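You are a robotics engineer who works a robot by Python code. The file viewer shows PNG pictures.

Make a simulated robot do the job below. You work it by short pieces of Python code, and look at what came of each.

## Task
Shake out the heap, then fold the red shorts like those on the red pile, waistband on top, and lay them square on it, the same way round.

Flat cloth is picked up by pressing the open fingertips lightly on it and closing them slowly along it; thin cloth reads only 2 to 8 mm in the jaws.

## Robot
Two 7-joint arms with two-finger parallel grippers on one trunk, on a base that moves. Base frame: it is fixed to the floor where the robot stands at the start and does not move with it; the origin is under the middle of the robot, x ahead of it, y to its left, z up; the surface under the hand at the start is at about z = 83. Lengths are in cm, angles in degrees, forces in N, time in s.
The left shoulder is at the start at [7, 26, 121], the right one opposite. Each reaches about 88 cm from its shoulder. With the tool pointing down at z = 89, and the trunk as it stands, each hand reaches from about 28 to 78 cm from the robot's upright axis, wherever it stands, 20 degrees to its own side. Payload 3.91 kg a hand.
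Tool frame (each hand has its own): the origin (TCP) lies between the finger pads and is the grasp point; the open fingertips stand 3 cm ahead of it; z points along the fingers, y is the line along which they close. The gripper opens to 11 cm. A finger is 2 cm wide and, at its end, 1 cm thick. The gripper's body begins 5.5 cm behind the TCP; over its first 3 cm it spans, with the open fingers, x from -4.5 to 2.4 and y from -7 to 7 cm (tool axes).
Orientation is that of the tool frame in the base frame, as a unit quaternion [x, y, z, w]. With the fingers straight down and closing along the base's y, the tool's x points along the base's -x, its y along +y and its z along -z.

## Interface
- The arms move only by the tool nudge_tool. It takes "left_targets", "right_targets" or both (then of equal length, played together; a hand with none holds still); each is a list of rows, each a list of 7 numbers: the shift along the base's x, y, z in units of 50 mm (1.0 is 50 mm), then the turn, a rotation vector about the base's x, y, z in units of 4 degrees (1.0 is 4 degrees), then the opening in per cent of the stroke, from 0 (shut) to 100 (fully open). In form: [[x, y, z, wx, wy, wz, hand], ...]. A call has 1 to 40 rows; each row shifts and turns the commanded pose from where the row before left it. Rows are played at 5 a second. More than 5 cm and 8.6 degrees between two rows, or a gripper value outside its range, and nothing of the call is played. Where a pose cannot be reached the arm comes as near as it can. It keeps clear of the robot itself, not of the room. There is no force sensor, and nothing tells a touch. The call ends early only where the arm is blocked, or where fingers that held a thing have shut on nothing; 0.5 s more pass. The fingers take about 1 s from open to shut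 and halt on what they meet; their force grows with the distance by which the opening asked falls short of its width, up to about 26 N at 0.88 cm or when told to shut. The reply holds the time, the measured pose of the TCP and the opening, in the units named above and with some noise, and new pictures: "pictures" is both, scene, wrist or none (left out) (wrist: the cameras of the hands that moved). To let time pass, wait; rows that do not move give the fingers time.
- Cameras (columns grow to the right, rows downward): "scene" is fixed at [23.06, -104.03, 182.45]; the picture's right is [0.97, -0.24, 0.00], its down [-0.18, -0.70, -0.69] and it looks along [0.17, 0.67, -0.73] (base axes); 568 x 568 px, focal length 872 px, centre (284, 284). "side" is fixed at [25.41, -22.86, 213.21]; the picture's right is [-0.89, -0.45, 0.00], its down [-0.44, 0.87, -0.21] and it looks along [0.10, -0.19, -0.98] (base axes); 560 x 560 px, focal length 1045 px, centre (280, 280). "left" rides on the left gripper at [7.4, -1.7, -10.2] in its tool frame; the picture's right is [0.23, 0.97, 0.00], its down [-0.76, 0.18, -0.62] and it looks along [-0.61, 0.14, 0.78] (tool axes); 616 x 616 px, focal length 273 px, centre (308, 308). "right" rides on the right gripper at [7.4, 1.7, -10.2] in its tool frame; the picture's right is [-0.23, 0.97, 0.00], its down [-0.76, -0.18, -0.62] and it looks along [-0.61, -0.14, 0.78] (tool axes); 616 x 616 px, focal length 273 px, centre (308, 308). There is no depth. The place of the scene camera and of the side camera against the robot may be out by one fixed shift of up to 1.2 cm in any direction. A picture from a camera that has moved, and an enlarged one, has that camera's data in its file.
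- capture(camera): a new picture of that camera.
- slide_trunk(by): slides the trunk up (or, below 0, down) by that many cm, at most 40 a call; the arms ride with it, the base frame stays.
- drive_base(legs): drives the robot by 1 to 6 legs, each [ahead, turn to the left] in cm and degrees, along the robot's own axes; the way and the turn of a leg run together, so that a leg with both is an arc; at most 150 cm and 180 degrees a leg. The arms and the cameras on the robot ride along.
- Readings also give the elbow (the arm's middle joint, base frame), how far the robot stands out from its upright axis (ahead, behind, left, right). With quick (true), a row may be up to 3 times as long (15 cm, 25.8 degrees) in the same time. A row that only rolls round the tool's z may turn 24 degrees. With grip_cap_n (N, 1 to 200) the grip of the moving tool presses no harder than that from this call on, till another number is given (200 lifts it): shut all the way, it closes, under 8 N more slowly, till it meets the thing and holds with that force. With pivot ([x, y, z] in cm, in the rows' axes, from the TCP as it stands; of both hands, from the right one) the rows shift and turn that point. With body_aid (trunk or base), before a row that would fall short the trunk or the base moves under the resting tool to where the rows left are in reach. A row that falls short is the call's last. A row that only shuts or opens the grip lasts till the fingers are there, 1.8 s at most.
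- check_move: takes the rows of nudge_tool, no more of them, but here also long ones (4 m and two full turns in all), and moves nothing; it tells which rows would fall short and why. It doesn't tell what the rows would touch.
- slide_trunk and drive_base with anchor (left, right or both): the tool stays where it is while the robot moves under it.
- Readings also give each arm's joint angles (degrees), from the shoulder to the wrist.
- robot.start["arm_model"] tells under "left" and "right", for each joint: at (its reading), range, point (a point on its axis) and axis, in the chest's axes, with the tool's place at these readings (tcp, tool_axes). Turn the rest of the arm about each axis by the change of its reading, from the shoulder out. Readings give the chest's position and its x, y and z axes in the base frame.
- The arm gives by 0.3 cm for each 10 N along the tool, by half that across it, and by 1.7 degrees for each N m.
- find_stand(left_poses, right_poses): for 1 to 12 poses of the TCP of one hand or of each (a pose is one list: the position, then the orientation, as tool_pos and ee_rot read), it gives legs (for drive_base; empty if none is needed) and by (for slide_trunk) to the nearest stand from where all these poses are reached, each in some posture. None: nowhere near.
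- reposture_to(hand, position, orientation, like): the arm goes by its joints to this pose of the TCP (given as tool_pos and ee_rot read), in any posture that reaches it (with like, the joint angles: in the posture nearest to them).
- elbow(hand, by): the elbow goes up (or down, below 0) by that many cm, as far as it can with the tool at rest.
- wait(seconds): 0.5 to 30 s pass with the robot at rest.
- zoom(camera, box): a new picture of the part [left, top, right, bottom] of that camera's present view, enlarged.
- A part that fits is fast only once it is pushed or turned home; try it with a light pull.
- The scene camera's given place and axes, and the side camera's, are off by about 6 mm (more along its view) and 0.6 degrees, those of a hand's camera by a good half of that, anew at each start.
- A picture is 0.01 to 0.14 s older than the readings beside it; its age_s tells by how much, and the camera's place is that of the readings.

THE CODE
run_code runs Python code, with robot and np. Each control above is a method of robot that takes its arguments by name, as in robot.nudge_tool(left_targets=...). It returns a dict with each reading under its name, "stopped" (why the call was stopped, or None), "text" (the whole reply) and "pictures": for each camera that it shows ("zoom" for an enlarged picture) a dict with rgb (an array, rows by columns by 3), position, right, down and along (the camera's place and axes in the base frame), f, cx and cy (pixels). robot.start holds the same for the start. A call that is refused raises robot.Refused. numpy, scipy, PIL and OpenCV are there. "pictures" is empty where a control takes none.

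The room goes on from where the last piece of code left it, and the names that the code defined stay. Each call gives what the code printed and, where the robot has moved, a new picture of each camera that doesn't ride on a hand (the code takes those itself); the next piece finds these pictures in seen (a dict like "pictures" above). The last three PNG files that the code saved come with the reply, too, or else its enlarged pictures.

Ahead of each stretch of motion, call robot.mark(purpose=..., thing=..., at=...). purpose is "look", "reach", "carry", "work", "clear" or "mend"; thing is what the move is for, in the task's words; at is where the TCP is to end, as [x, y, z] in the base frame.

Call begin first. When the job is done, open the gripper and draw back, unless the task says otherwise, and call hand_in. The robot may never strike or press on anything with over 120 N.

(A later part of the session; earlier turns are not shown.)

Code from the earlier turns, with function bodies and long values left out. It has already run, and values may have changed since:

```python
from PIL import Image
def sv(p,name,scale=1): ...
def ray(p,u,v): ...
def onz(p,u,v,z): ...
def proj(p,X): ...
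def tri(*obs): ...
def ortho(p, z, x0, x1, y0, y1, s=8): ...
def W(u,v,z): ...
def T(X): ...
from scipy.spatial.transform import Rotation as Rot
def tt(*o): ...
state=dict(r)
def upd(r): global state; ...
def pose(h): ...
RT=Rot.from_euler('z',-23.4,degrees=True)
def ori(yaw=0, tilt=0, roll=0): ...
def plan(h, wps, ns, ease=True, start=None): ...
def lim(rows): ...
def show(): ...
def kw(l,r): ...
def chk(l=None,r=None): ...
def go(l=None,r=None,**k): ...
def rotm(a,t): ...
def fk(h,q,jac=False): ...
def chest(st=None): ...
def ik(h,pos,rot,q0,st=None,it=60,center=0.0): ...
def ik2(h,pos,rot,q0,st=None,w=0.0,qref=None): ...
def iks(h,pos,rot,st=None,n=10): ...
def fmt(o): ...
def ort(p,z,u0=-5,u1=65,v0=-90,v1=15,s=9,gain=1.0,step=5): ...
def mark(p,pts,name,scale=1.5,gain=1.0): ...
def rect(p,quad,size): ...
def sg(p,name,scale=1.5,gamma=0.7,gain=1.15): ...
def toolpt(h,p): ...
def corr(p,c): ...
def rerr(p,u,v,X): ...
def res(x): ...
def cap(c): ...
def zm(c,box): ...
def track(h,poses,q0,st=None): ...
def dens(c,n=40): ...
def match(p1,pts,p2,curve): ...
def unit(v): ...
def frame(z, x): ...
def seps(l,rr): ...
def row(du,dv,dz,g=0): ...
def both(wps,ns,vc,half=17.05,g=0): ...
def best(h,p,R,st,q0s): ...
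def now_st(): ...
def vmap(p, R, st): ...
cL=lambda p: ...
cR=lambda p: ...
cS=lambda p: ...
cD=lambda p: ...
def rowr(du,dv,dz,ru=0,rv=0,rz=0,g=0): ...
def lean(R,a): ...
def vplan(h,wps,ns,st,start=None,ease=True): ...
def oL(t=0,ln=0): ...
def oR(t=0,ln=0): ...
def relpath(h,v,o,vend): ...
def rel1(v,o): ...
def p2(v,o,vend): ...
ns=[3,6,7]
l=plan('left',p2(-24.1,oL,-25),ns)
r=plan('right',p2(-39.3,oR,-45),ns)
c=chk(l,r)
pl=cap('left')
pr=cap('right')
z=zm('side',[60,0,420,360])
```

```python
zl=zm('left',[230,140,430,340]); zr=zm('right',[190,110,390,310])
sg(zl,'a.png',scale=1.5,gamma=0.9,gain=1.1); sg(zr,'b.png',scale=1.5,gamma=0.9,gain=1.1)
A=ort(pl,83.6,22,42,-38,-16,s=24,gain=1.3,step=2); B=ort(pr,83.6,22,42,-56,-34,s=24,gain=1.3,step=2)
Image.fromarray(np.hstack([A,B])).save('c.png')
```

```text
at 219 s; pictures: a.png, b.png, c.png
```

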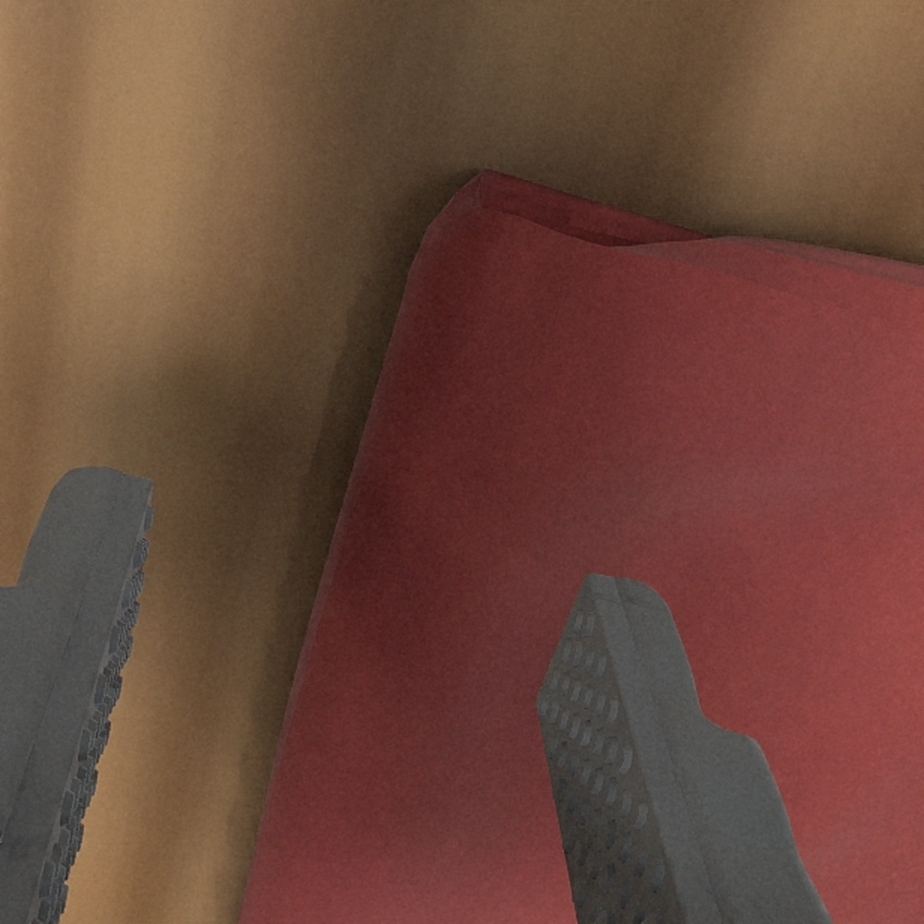

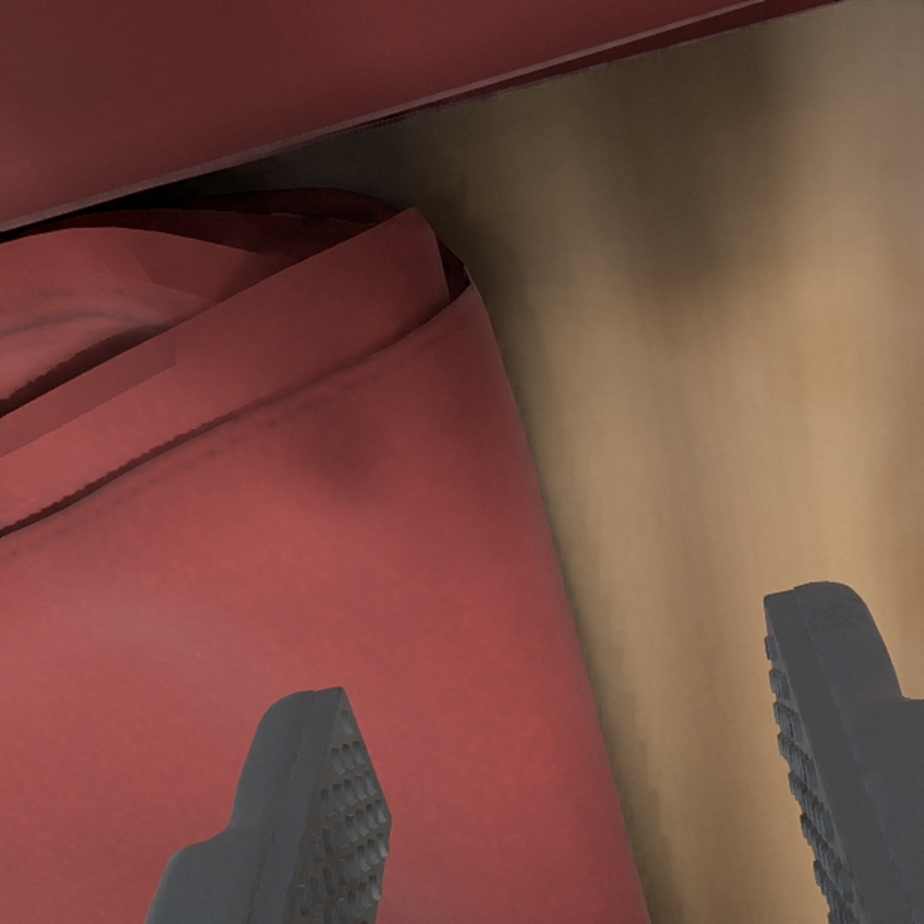

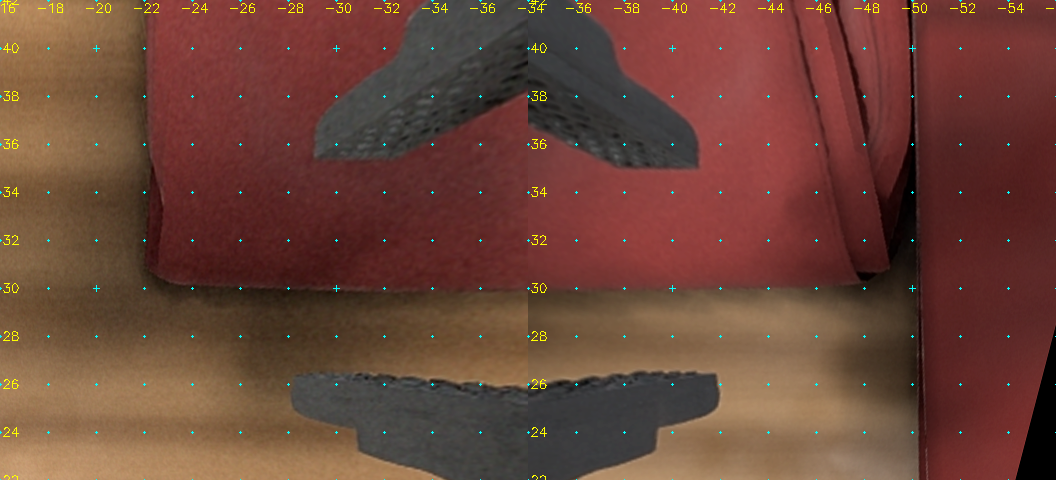

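```python
def tcpF(uF,zF,w,t):
    s,c=np.sin(np.radians(t)),np.cos(np.radians(t))
    return uF-3*s-w/2*c, zF+3*c-w/2*s
vL,vR=-24.6,-45.0
u0,z0=tcpF(34.0,84.5,4.95,12); print(u0,z0)
robot.mark(purpose='reach',thing='fold edge of the folded red shorts',at=[float(x) for x in W(u0,(vL+vR)/2,z0-0.5)])
l=plan('left',[(W(u0-0.4,vL,z0+2.5),oL(12,0),45),(W(u0,vL,z0),oL(12,0),45)],[4,3]); r=plan('right',[(W(u0-0.4,vR,z0+2.5),oR(12,0),45),(W(u0,vR,z0),oR(12,0),45)],[4,3])
c=chk(l,r)
if 'every row' in c['text']:
    go(l,r)
pl2=cap('left'); pr2=cap('right')
zl2=zm('left',[200,140,420,360]); zr2=zm('right',[196,140,416,360])
sg(zl2,'a.png',scale=1.5,gamma=0.8,gain=1.2); sg(zr2,'b.png',scale=1.5,gamma=0.8,gain=1.2)
```

```text
30.95534961573055 86.91986136742746
[(np.float64(1.98), np.float64(0.66)), (np.float64(1.96), np.float64(0.71))]
every row is in reach
left uvz [ 31.01 -24.59  86.9 ] zax [ 0.2  -0.   -0.98] yax [ 0.98 -0.    0.2 ] w 5.02 q [79.9, 2.0, -111.2, 74.1, -63.1, -15.1, 73.0] elbow [ 19.16  -4.24 122.6 ]
right uvz [ 30.94 -45.05  86.95] zax [ 0.2  -0.   -0.98] yax [-0.98 -0.   -0.2 ] w 5.08 q [83.4, 18.2, -116.7, 86.8, -56.6, -15.7, 67.6] elbow [ 17.92 -63.83 124.7 ]
base [-25.05 -28.49] -0.2 chest z 130.36 t 221.1 stopped None
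at 221 s; pictures: scene, side, a.png, b.png
```

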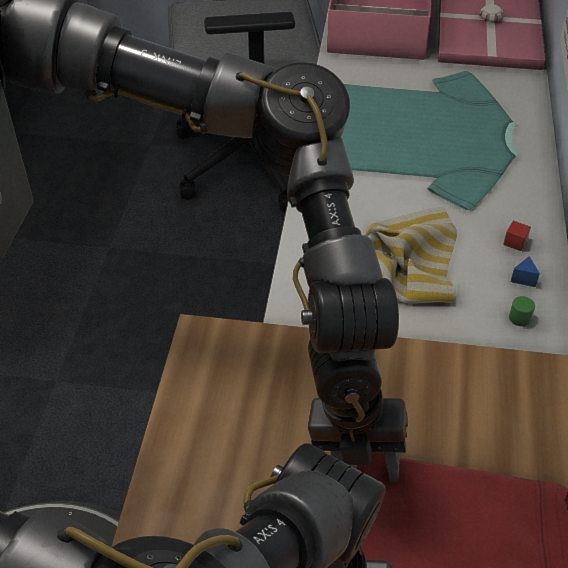

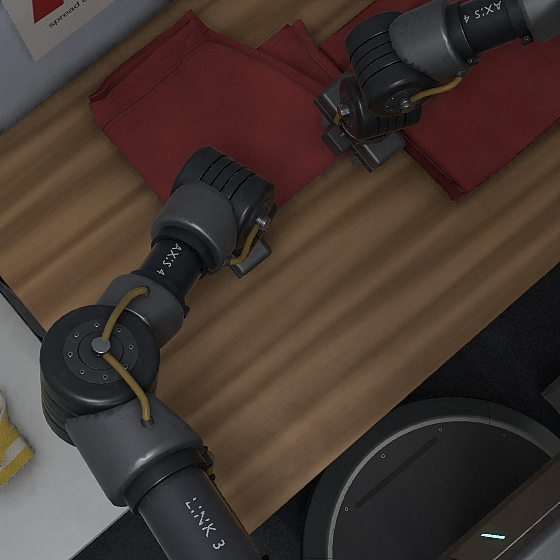

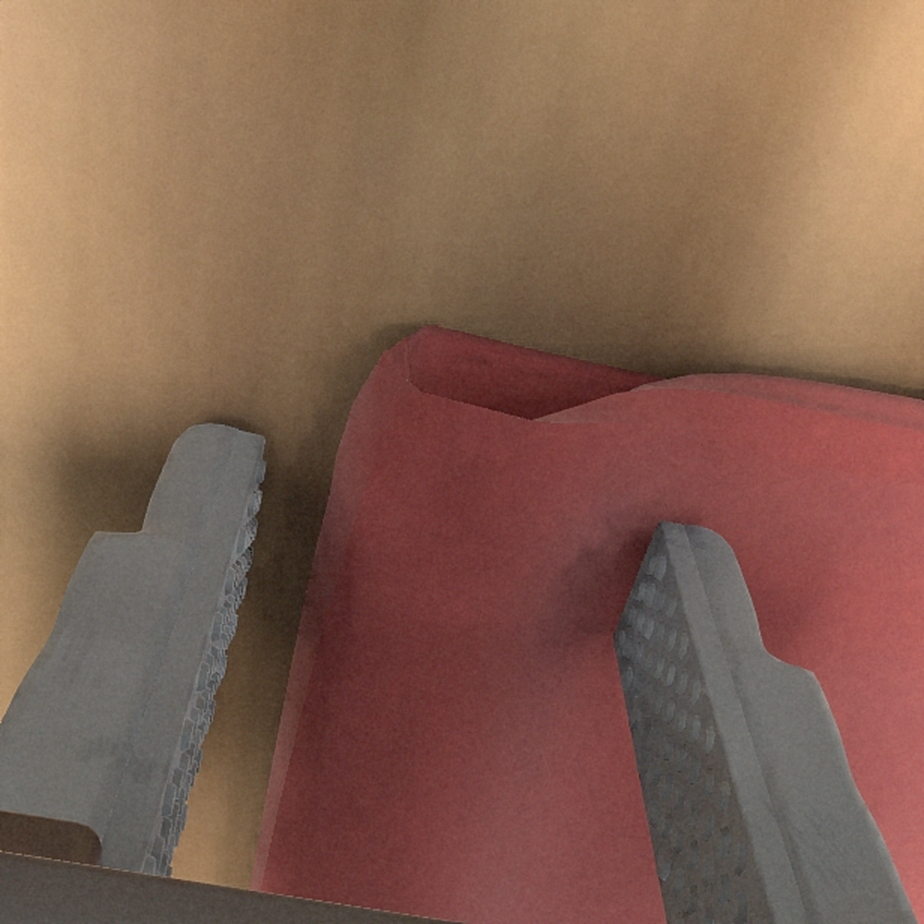

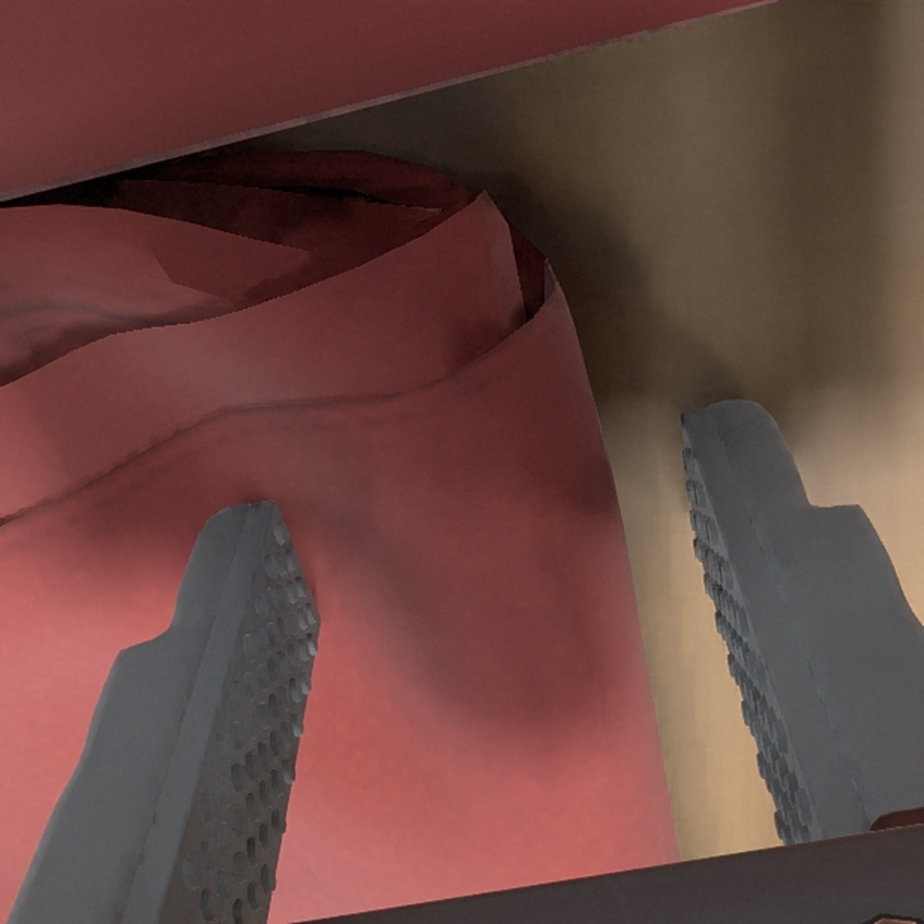

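```python
robot.mark(purpose='reach',thing='fold edge of the folded red shorts: press lightly',at=[float(x) for x in W(u0,(vL+vR)/2,z0-0.55)])
rows=[row(0,0,-0.3,45),row(0,0,-0.25,45)]
go(rows,rows)
print('cmd z',z0-0.55)
zl3=zm('left',[200,140,420,360]); zr3=zm('right',[196,140,416,360])
sg(zl3,'a.png',scale=1.5,gamma=0.8,gain=1.2); sg(zr3,'b.png',scale=1.5,gamma=0.8,gain=1.2)
```

```text
left uvz [ 30.99 -24.58  86.67] zax [ 0.2  -0.   -0.98] yax [ 0.98 -0.    0.2 ] w 5.0 q [79.6, 1.9, -111.3, 73.5, -62.8, -15.1, 72.6] elbow [ 19.16  -4.24 122.4 ]
right uvz [ 30.94 -45.05  86.67] zax [ 0.2  -0.   -0.98] yax [-0.98 -0.   -0.2 ] w 5.04 q [83.0, 18.1, -116.7, 86.2, -56.2, -15.8, 67.1] elbow [ 17.92 -63.83 124.5 ]
base [-25.05 -28.49] -0.2 chest z 130.38 t 222.1 stopped None
cmd z 86.36986136742746
at 222 s; pictures: scene, side, a.png, b.png
```

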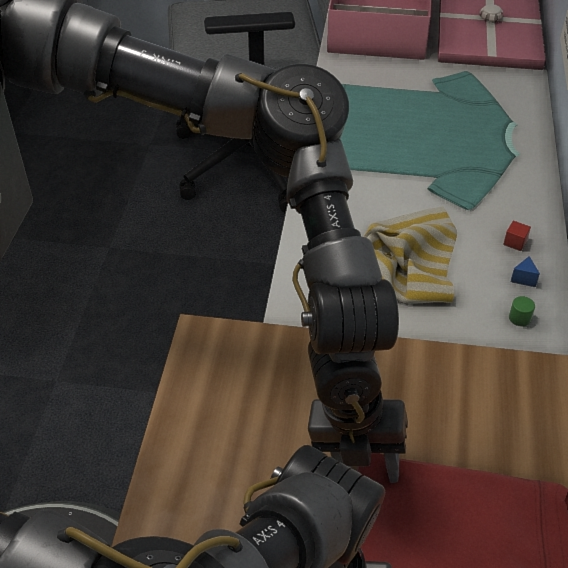

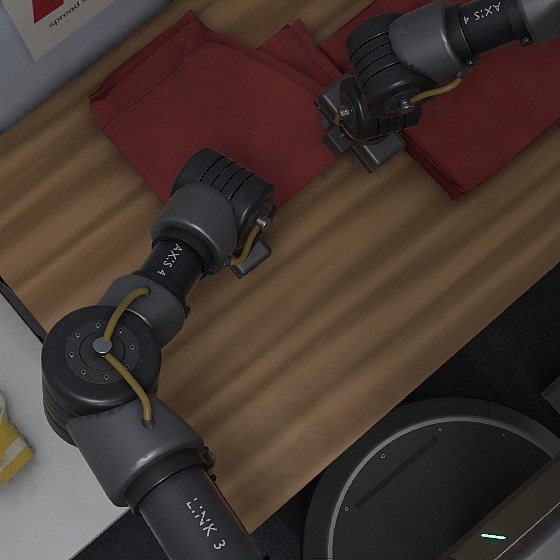

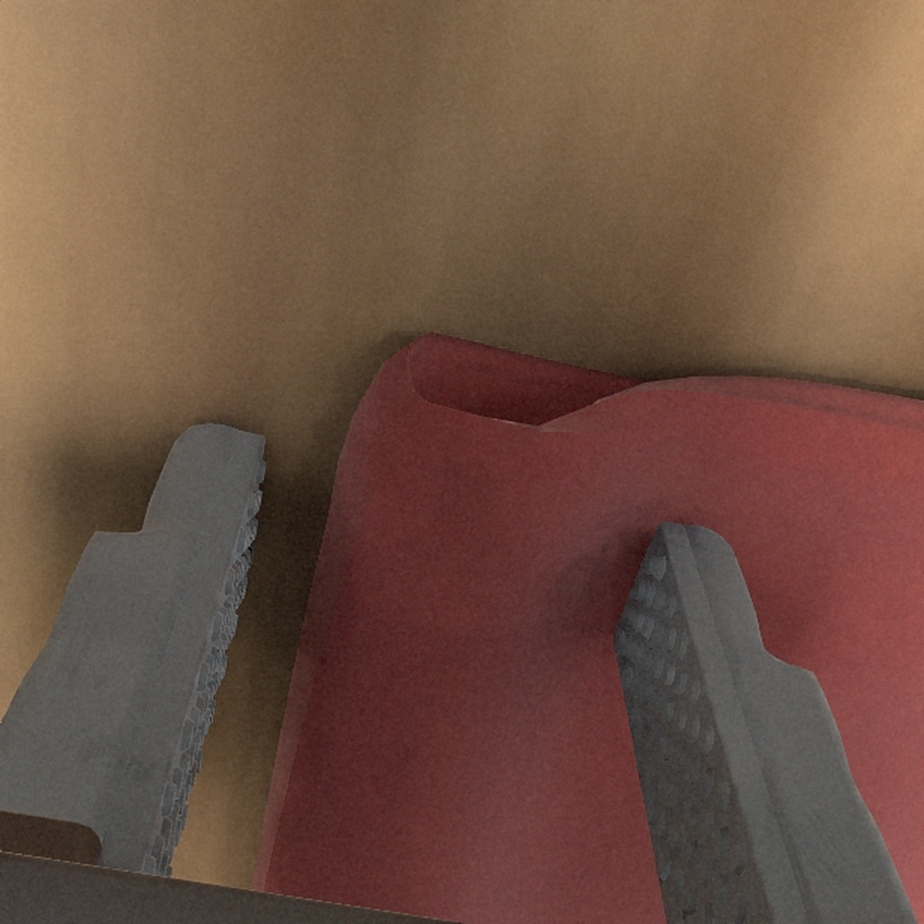

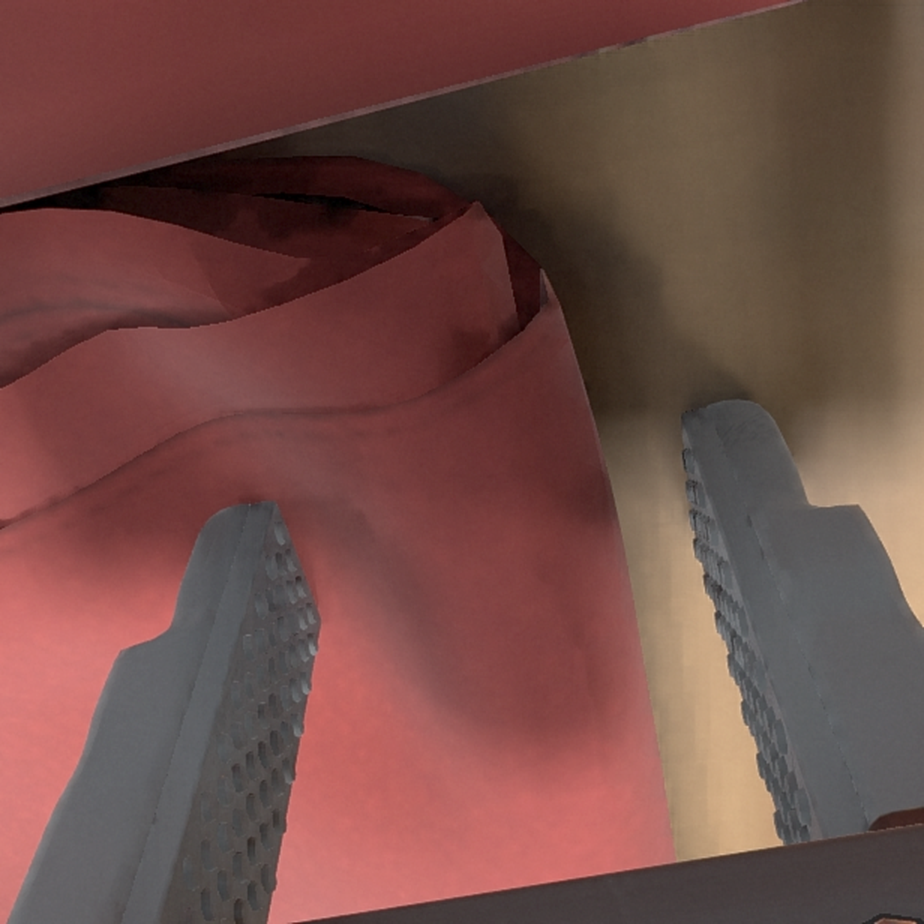

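```python
print(state['text'])
print(robot.check_move(left_targets=[row(0,0,0,45)],right_targets=[row(0,0,0,45)]))
```

```text
t: 222.1
left_tool_pos: [47.38, -50.07, 86.67]
left_ee_rot: [0.832, 0.546, 0.055, 0.086]
left_width: 5.0
left_joint angles: [79.6, 1.9, -111.3, 73.5, -62.8, -15.1, 72.6]
left_elbow: [44.6, -26.7, 122.4]
right_tool_pos: [39.21, -68.83, 86.67]
right_ee_rot: [-0.546, 0.831, -0.086, 0.056]
right_width: 5.04
right_joint angles: [83.0, 18.1, -116.7, 86.2, -56.2, -15.8, 67.1]
right_elbow: [19.8, -80.9, 124.5]
left joints allow a turn about the tool's z of: [260.0, -110.0]
right joints allow a turn about the tool's z of: [120.0, -250.0]
trunk travel left (down, up): [-81.1, 12.9]
robot x, y, heading: [-5.6, -31.4, -23.6]
stands out: [61.0, 28.0, 33.0, 43.0]
chest position: [-5.72, -31.12, 130.38]
chest axes: [[0.9144, -0.4047, 0.0009], [0.4047, 0.9144, 0.0], [-0.0008, 0.0004, 1.0]]
{'stopped': None, 'text': 'every row is in reach', 'every row is in reach': '', 'pictures': {}}
at 222 s; pictures: scene, side
```

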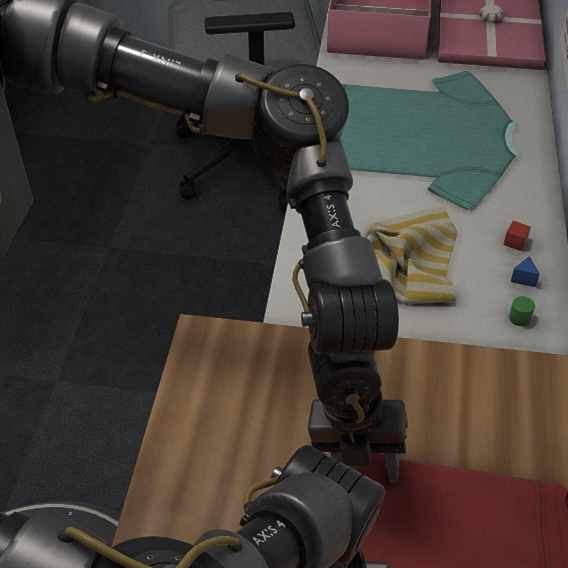

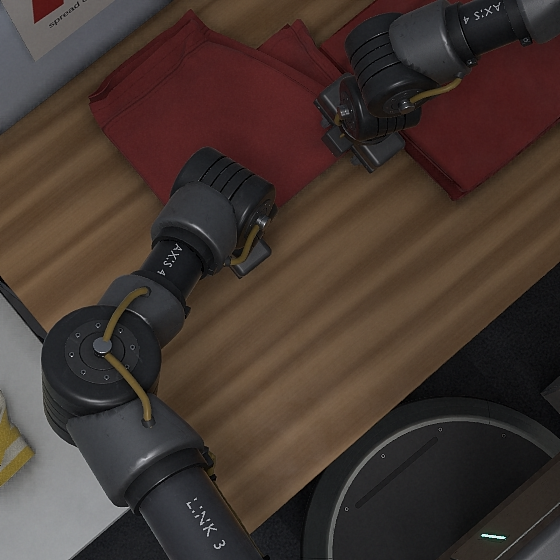

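```python
robot.mark(purpose='reach',thing='pinch the fold edge of the red shorts',at=[float(x) for x in W(32,(vL+vR)/2,86.4)])
def closerows(ws,w0=4.95,t0=12,uF0=34.0,duF=-0.06,last=None):
    rows=[]; pu,pz=tcpF(uF0,0,w0,t0); pt=t0; uF=uF0
    for w in ws:
        t=min(27,np.degrees(np.arcsin(1.17/(w+0.8)))); uF+=duF
        u,z=tcpF(uF,0,w,t)
        rows.append(rowr(u-pu,0,z-pz,0,-(t-pt),0,w/11*100)); pu,pz,pt=u,z,t
    return rows,(ws[-1],pt,uF)
rows,stt=closerows([4.5,4.05,3.6,3.15,2.7])
print(np.round(rows,3),stt)
# sign test of the turn
Rn=Rot.from_rotvec(np.radians(np.sum(np.array(rows)[:,3:6],0)*4))*pose('left')[1]; print(RT.inv().apply(Rn.apply([0,0,1])))
if RT.inv().apply(Rn.apply([0,0,1]))[0]>0.25:
    go(rows,rows)
zl4=zm('left',[200,140,420,360]); zr4=zm('right',[196,140,416,360])
sg(zl4,'a.png',scale=1.5,gamma=0.8,gain=1.2); sg(zr4,'b.png',scale=1.5,gamma=0.8,gain=1.2)
print(tcpF(stt[2],83.95,stt[0],stt[1]))
```

```text
[[ 0.02 -0.01  0.   -0.07 -0.17  0.   40.91]
 [ 0.02 -0.01 -0.   -0.12 -0.28  0.   36.82]
 [ 0.02 -0.01 -0.   -0.14 -0.34  0.   32.73]
 [ 0.01 -0.01 -0.   -0.18 -0.41  0.   28.64]
 [ 0.01 -0.01 -0.01 -0.23 -0.53  0.   24.55]] (2.7, np.float64(19.52910846076561), 33.69999999999999)
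[ 0.33 -0.   -0.94]
left uvz [ 31.07 -24.64  86.62] zax [ 0.33 -0.   -0.95] yax [ 0.95 -0.01  0.33] w 2.74 q [80.3, 2.5, -113.7, 79.3, -60.3, -23.5, 76.7] elbow [ 19.18  -3.79 122.4 ]
right uvz [ 31.26 -45.    86.63] zax [ 0.33 -0.   -0.94] yax [-0.94  0.   -0.33] w 2.66 q [83.3, 19.2, -118.7, 91.3, -52.4, -25.3, 69.4] elbow [ 17.8  -64.54 124.31]
base [-25.05 -28.49] -0.2 chest z 130.01 t 223.9 stopped None
(np.float64(31.424805950470073), np.float64(86.326129633876))
at 224 s; pictures: scene, side, a.png, b.png
```

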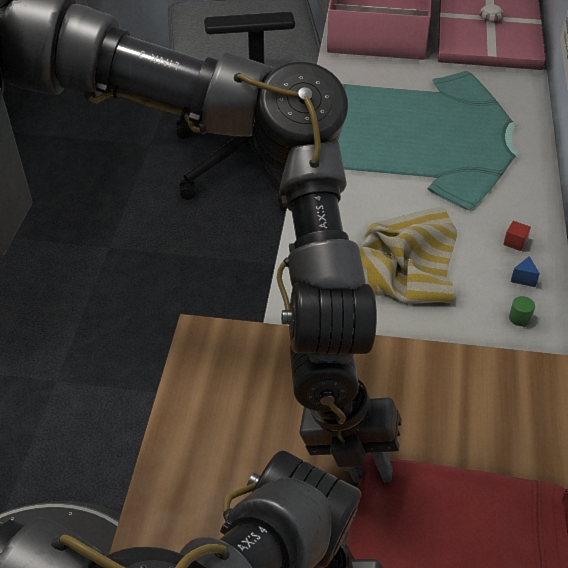

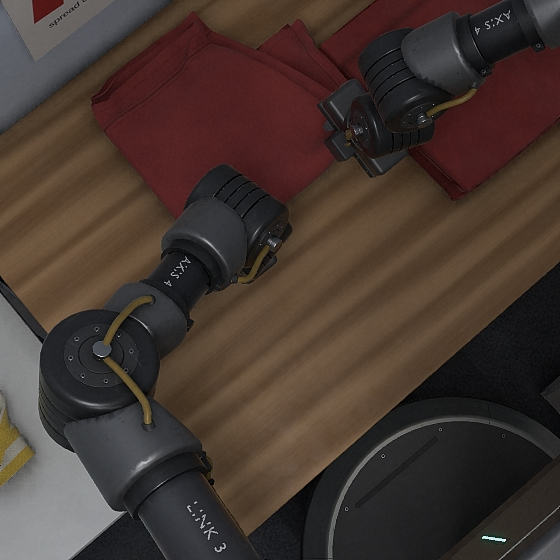

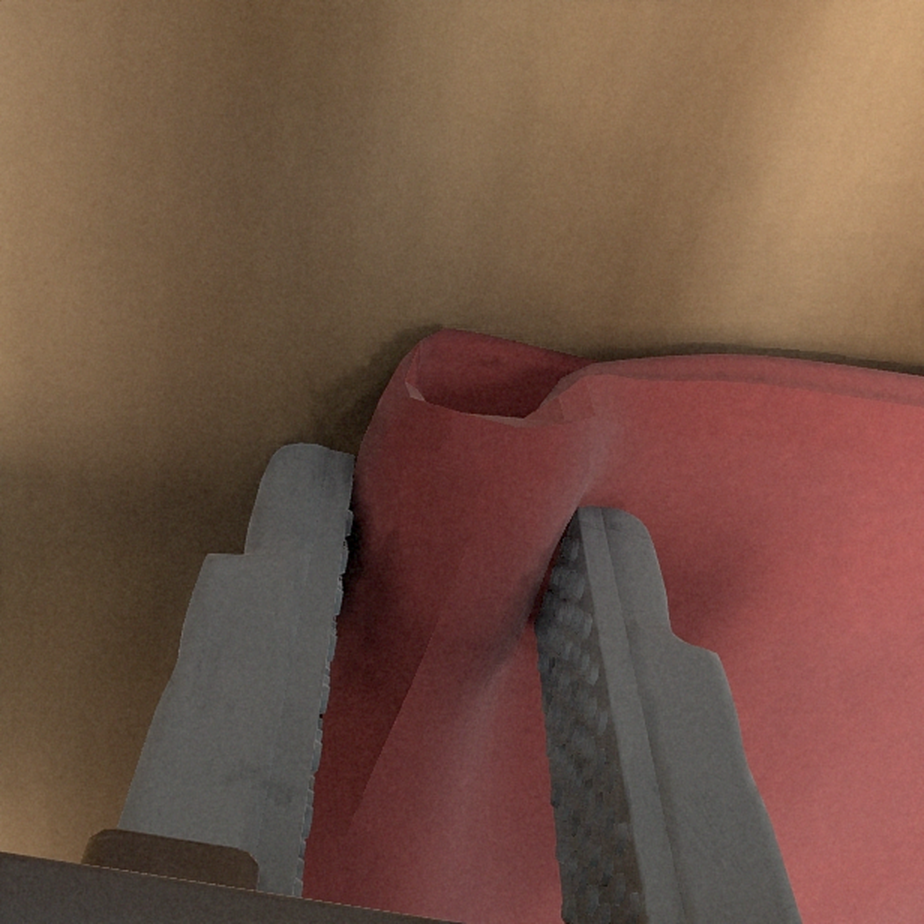

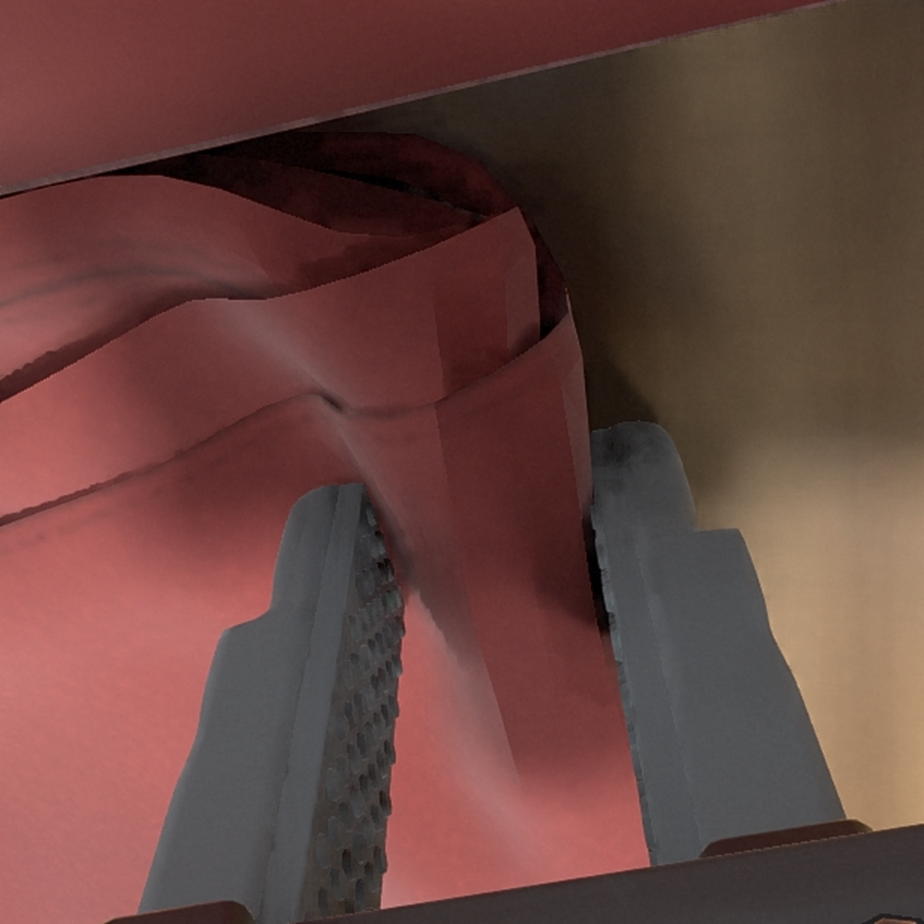

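```python
rows,stt2=closerows([2.3,1.9,1.5,1.2],w0=stt[0],t0=stt[1],uF0=stt[2],duF=-0.05)
rows.append(row(0,0,0.1,0)); rows.append(row(0,0,0.1,0))
print(np.round(rows,3),stt2)
go(rows,rows)
zl4=zm('left',[200,140,420,360]); zr4=zm('right',[196,140,416,360])
sg(zl4,'a.png',scale=1.5,gamma=0.8,gain=1.2); sg(zr4,'b.png',scale=1.5,gamma=0.8,gain=1.2)
```

```text
[[ 0.01 -0.   -0.01 -0.26 -0.61  0.   20.91]
 [-0.    0.   -0.01 -0.35 -0.8   0.   17.27]
 [ 0.01 -0.01  0.01 -0.13 -0.3   0.   13.64]
 [ 0.01 -0.01  0.01  0.    0.    0.   10.91]
 [ 0.    0.    0.02  0.    0.    0.    0.  ]
 [ 0.    0.    0.02  0.    0.    0.    0.  ]] (1.2, 27, 33.5)
left uvz [ 31.57 -24.64  86.8 ] zax [ 0.46  0.   -0.89] yax [ 0.89 -0.    0.46] w 0.85 q [79.9, 2.7, -115.3, 83.5, -58.9, -34.0, 80.2] elbow [ 19.14  -3.71 122.1 ]
right uvz [ 31.52 -44.96  86.71] zax [ 0.46  0.   -0.89] yax [-0.89  0.   -0.46] w 0.95 q [82.3, 20.3, -119.6, 95.4, -49.2, -35.9, 70.0] elbow [ 17.44 -65.24 123.6 ]
base [-25.05 -28.49] -0.2 chest z 130.0 t 225.8 stopped None
at 226 s; pictures: scene, side, a.png, b.png
```

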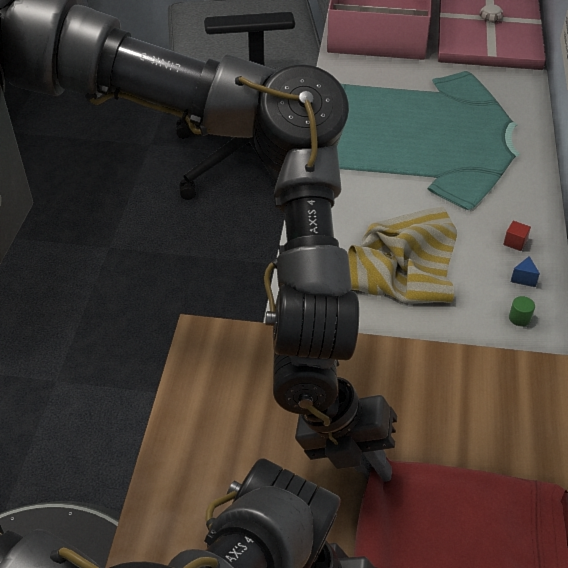

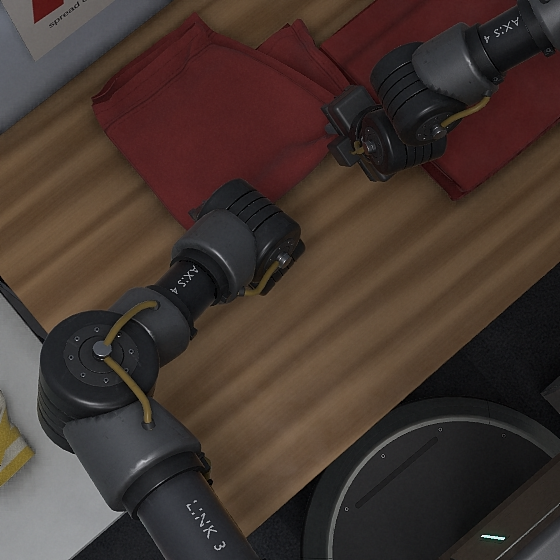

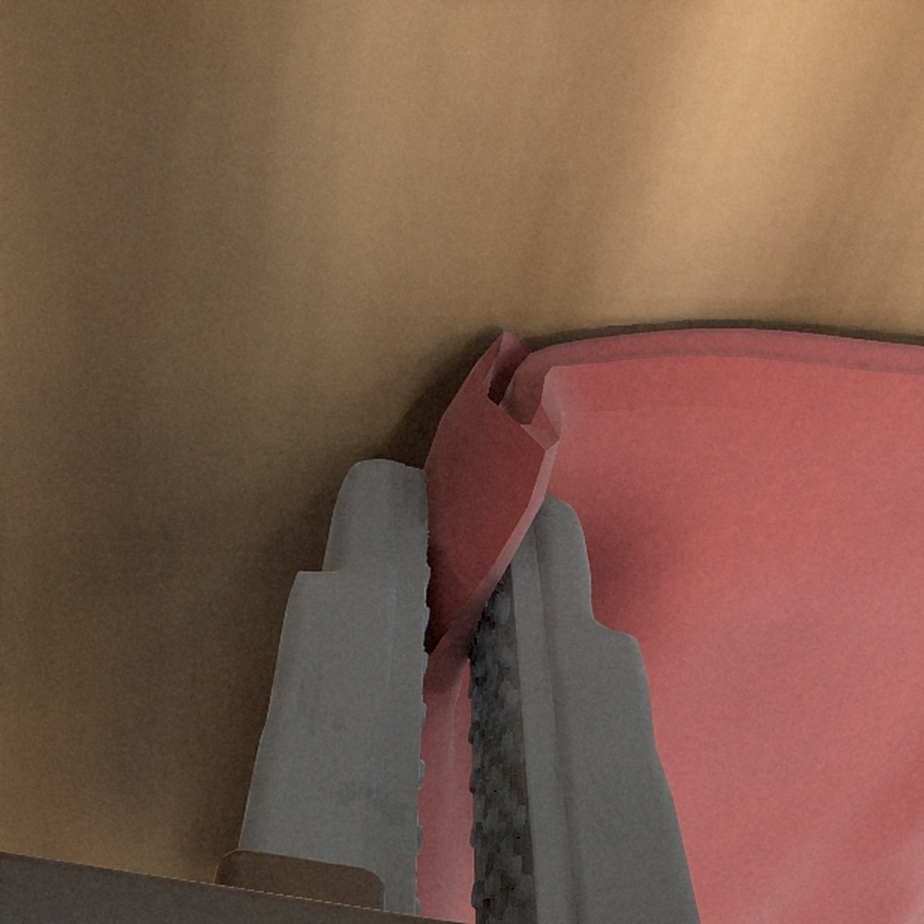

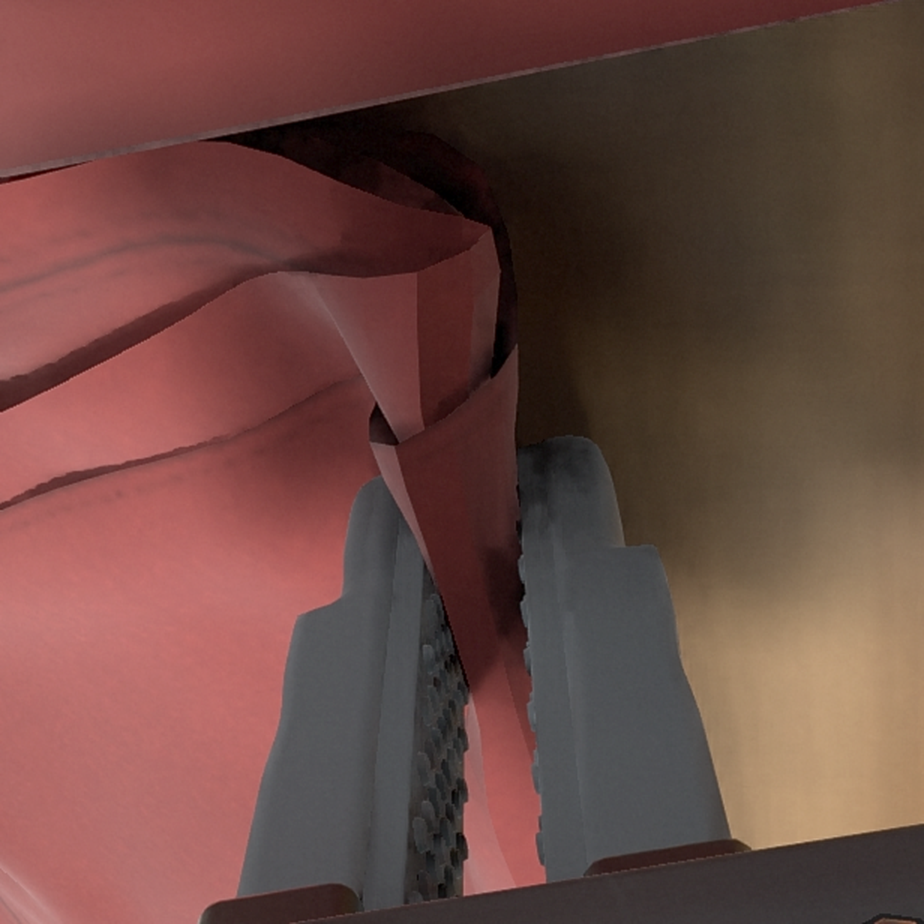

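```python
def tip2tcp(u,z,t): return u-3*np.sin(np.radians(t)), z+3*np.cos(np.radians(t))
def P(u,v,z,t):
    a,b=tip2tcp(u,z,t); return W(a,v,b)
lay=[(46,111.5,42),(39,106.5,42),(33.5,103.5,40),(27.5,99.5,38),(23,95.5,36),(19.5,91.5,35),(17.3,88.8,35)]
for hd in (-18,-22,-26):
    st=(-25.05,-28.5,hd,130.0)
    out=[]
    for h,v,o in (('left',-53.4,oL),('right',-73.8,oR)):
        v0=vL if h=='left' else vR
        wps=[(P(46,v,116,42),o(42,0),0)]+[(P(u,v,z,t),o(t,0),0) for u,z,t in lay]
        out.append(vplan(h,wps,[12]+[3]*7,st))
    print(hd); c=chk(out[0],out[1])
```

```text
-18
[(np.float64(5.57), np.float64(2.02)), (np.float64(5.99), np.float64(2.02))]
left hand would fall short: row 25, 26, 27, 28, 29, 30, 31, 32, 33 (row 25: joint 2, 5 at its end (1 is at the shoulder); short by 0.9 cm and 0.0 degrees; the last pose is in reach with the trunk moved by 5.0 cm; with body_aid the robot looks for a place from which the rows are in reach)
-22
[(np.float64(5.5), np.float64(2.3)), (np.float64(6.04), np.float64(2.29))]
left hand would fall short: row 28, 29, 30, 31, 32, 33 (row 28: joint 2, 5 at its end (1 is at the shoulder); short by 0.9 cm and 0.0 degrees; the last pose is in reach with the trunk moved by 5.0 cm; with body_aid the robot looks for a place from which the rows are in reach)
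-26
[(np.float64(5.5), np.float64(2.6)), (np.float64(6.17), np.float64(2.59))]
left hand would fall short: row 32, 33 (row 32: joint 2, 5 at its end (1 is at the shoulder); short by 1.0 cm and 1.0 degrees; the last pose is in reach with the trunk moved by 5.0 cm; with body_aid the robot looks for a place from which the rows are in reach)
at 229 s; pictures: scene, side
```

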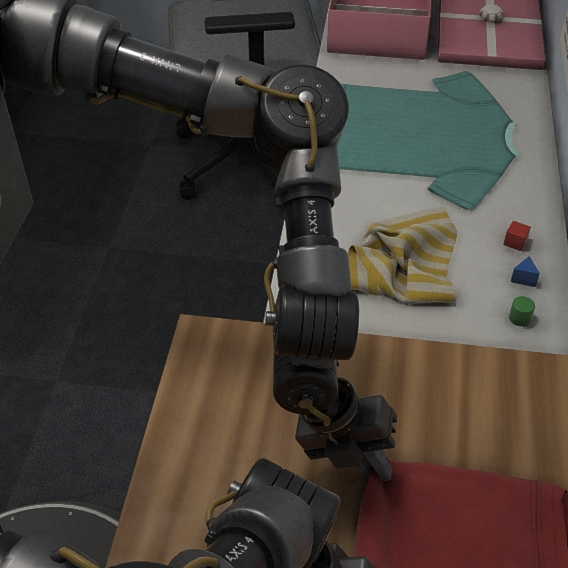

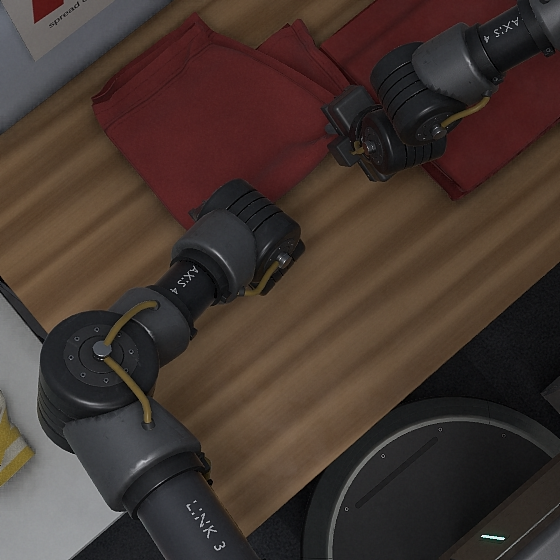

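```python
def test(hd,cz,t0,t1,ln=0,extra=True):
    ts=np.linspace(t0,t1,7)
    st=(-25.05,-28.5,hd,cz)
    out=[]
    for h,v,o in (('left',-53.4,oL),('right',-73.8,oR)):
        wps=[(P(46,v,116,t0),o(t0,0),0)]+[(P(u,v,z,t),o(t,0),0) for (u,z,_),t in zip(lay,ts)]
        ns=[14]+[3]*7
        if extra: wps.append((P(11,v,90,t1),o(t1,0),0)); ns.append(3)
        out.append(vplan(h,wps,ns,st))
    c=robot.check_move(left_targets=out[0],right_targets=out[1]); print(hd,cz,t0,t1,c['text'][:330])
for a in [(-26,130,40,20),(-30,130,40,27),(-30,130,40,20),(-26,135,42,27),(-30,135,42,30),(-34,130,42,30)]:
    test(*a)
```

```text
-26 130 40 20 every row is in reach
-30 130 40 27 every row is in reach
-30 130 40 20 every row is in reach
-26 135 42 27 left hand would fall short: row 38 (row 38: joint 2, 5 at its end (1 is at the shoulder); short by 1.5 cm and 0.0 degrees; the last pose is in reach with the trunk moved by 5.0 cm; with body_aid the robot looks for a place from which the rows are in reach)
-30 135 42 30 left hand would fall short: row 38 (row 38: joint 2, 5 at its end (1 is at the shoulder); short by 1.5 cm and 0.0 degrees; the last pose is in reach with the trunk moved by 5.0 cm; with body_aid the robot looks for a place from which the rows are in reach)
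-34 130 42 30 every row is in reach
at 229 s; pictures: scene, side
```

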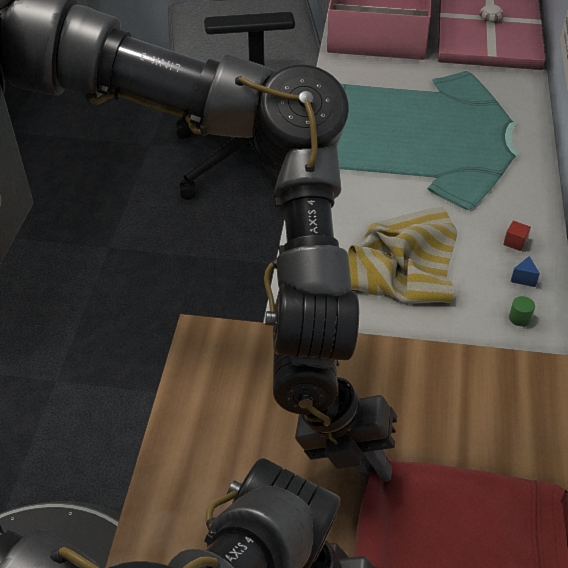

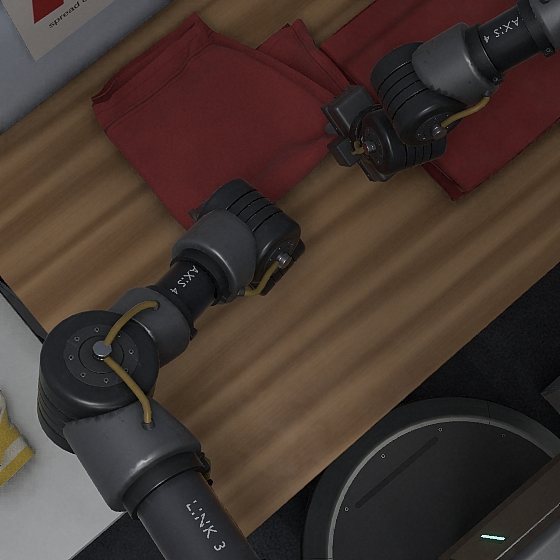

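```python
robot.mark(purpose='carry',thing='folded red shorts: lift by the fold',at=[float(x) for x in P(44,-34.3,116,36)])
l=plan('left',[(P(33.3,vL,87,27),oL(27),0),(P(36,vL+0.4,94,28),oL(28),0)],[3,5]); r=plan('right',[(P(33.3,vR,87,27),oR(27),0),(P(36,vR+0.4,94,28),oR(28),0)],[3,5])
c=chk(l,r)
if 'every row' in c['text']: go(l,r)
pl=cap('left'); pr=cap('right')
sg(pl,'a.png'); sg(pr,'b.png')
z=zm('scene',[340,380,528,568]); sg(z,'c.png',scale=1.5)
```

```text
[(np.float64(1.91), np.float64(0.25)), (np.float64(1.91), np.float64(0.25))]
every row is in reach
left uvz [ 34.72 -24.17  96.43] zax [ 0.46 -0.01 -0.89] yax [ 0.89 -0.    0.46] w 0.79 q [89.9, 5.0, -110.0, 87.7, -66.1, -26.6, 82.3] elbow [ 20.03  -2.23 128.9 ]
right uvz [ 34.71 -44.67  96.51] zax [ 0.46 -0.   -0.89] yax [-0.89 -0.   -0.46] w 0.88 q [92.9, 20.7, -115.0, 98.5, -59.2, -27.4, 74.7] elbow [ 17.93 -65.35 130.6 ]
base [-25.05 -28.49] -0.2 chest z 130.04 t 231.0 stopped None
at 231 s; pictures: scene, side, a.png, b.png, c.png
```

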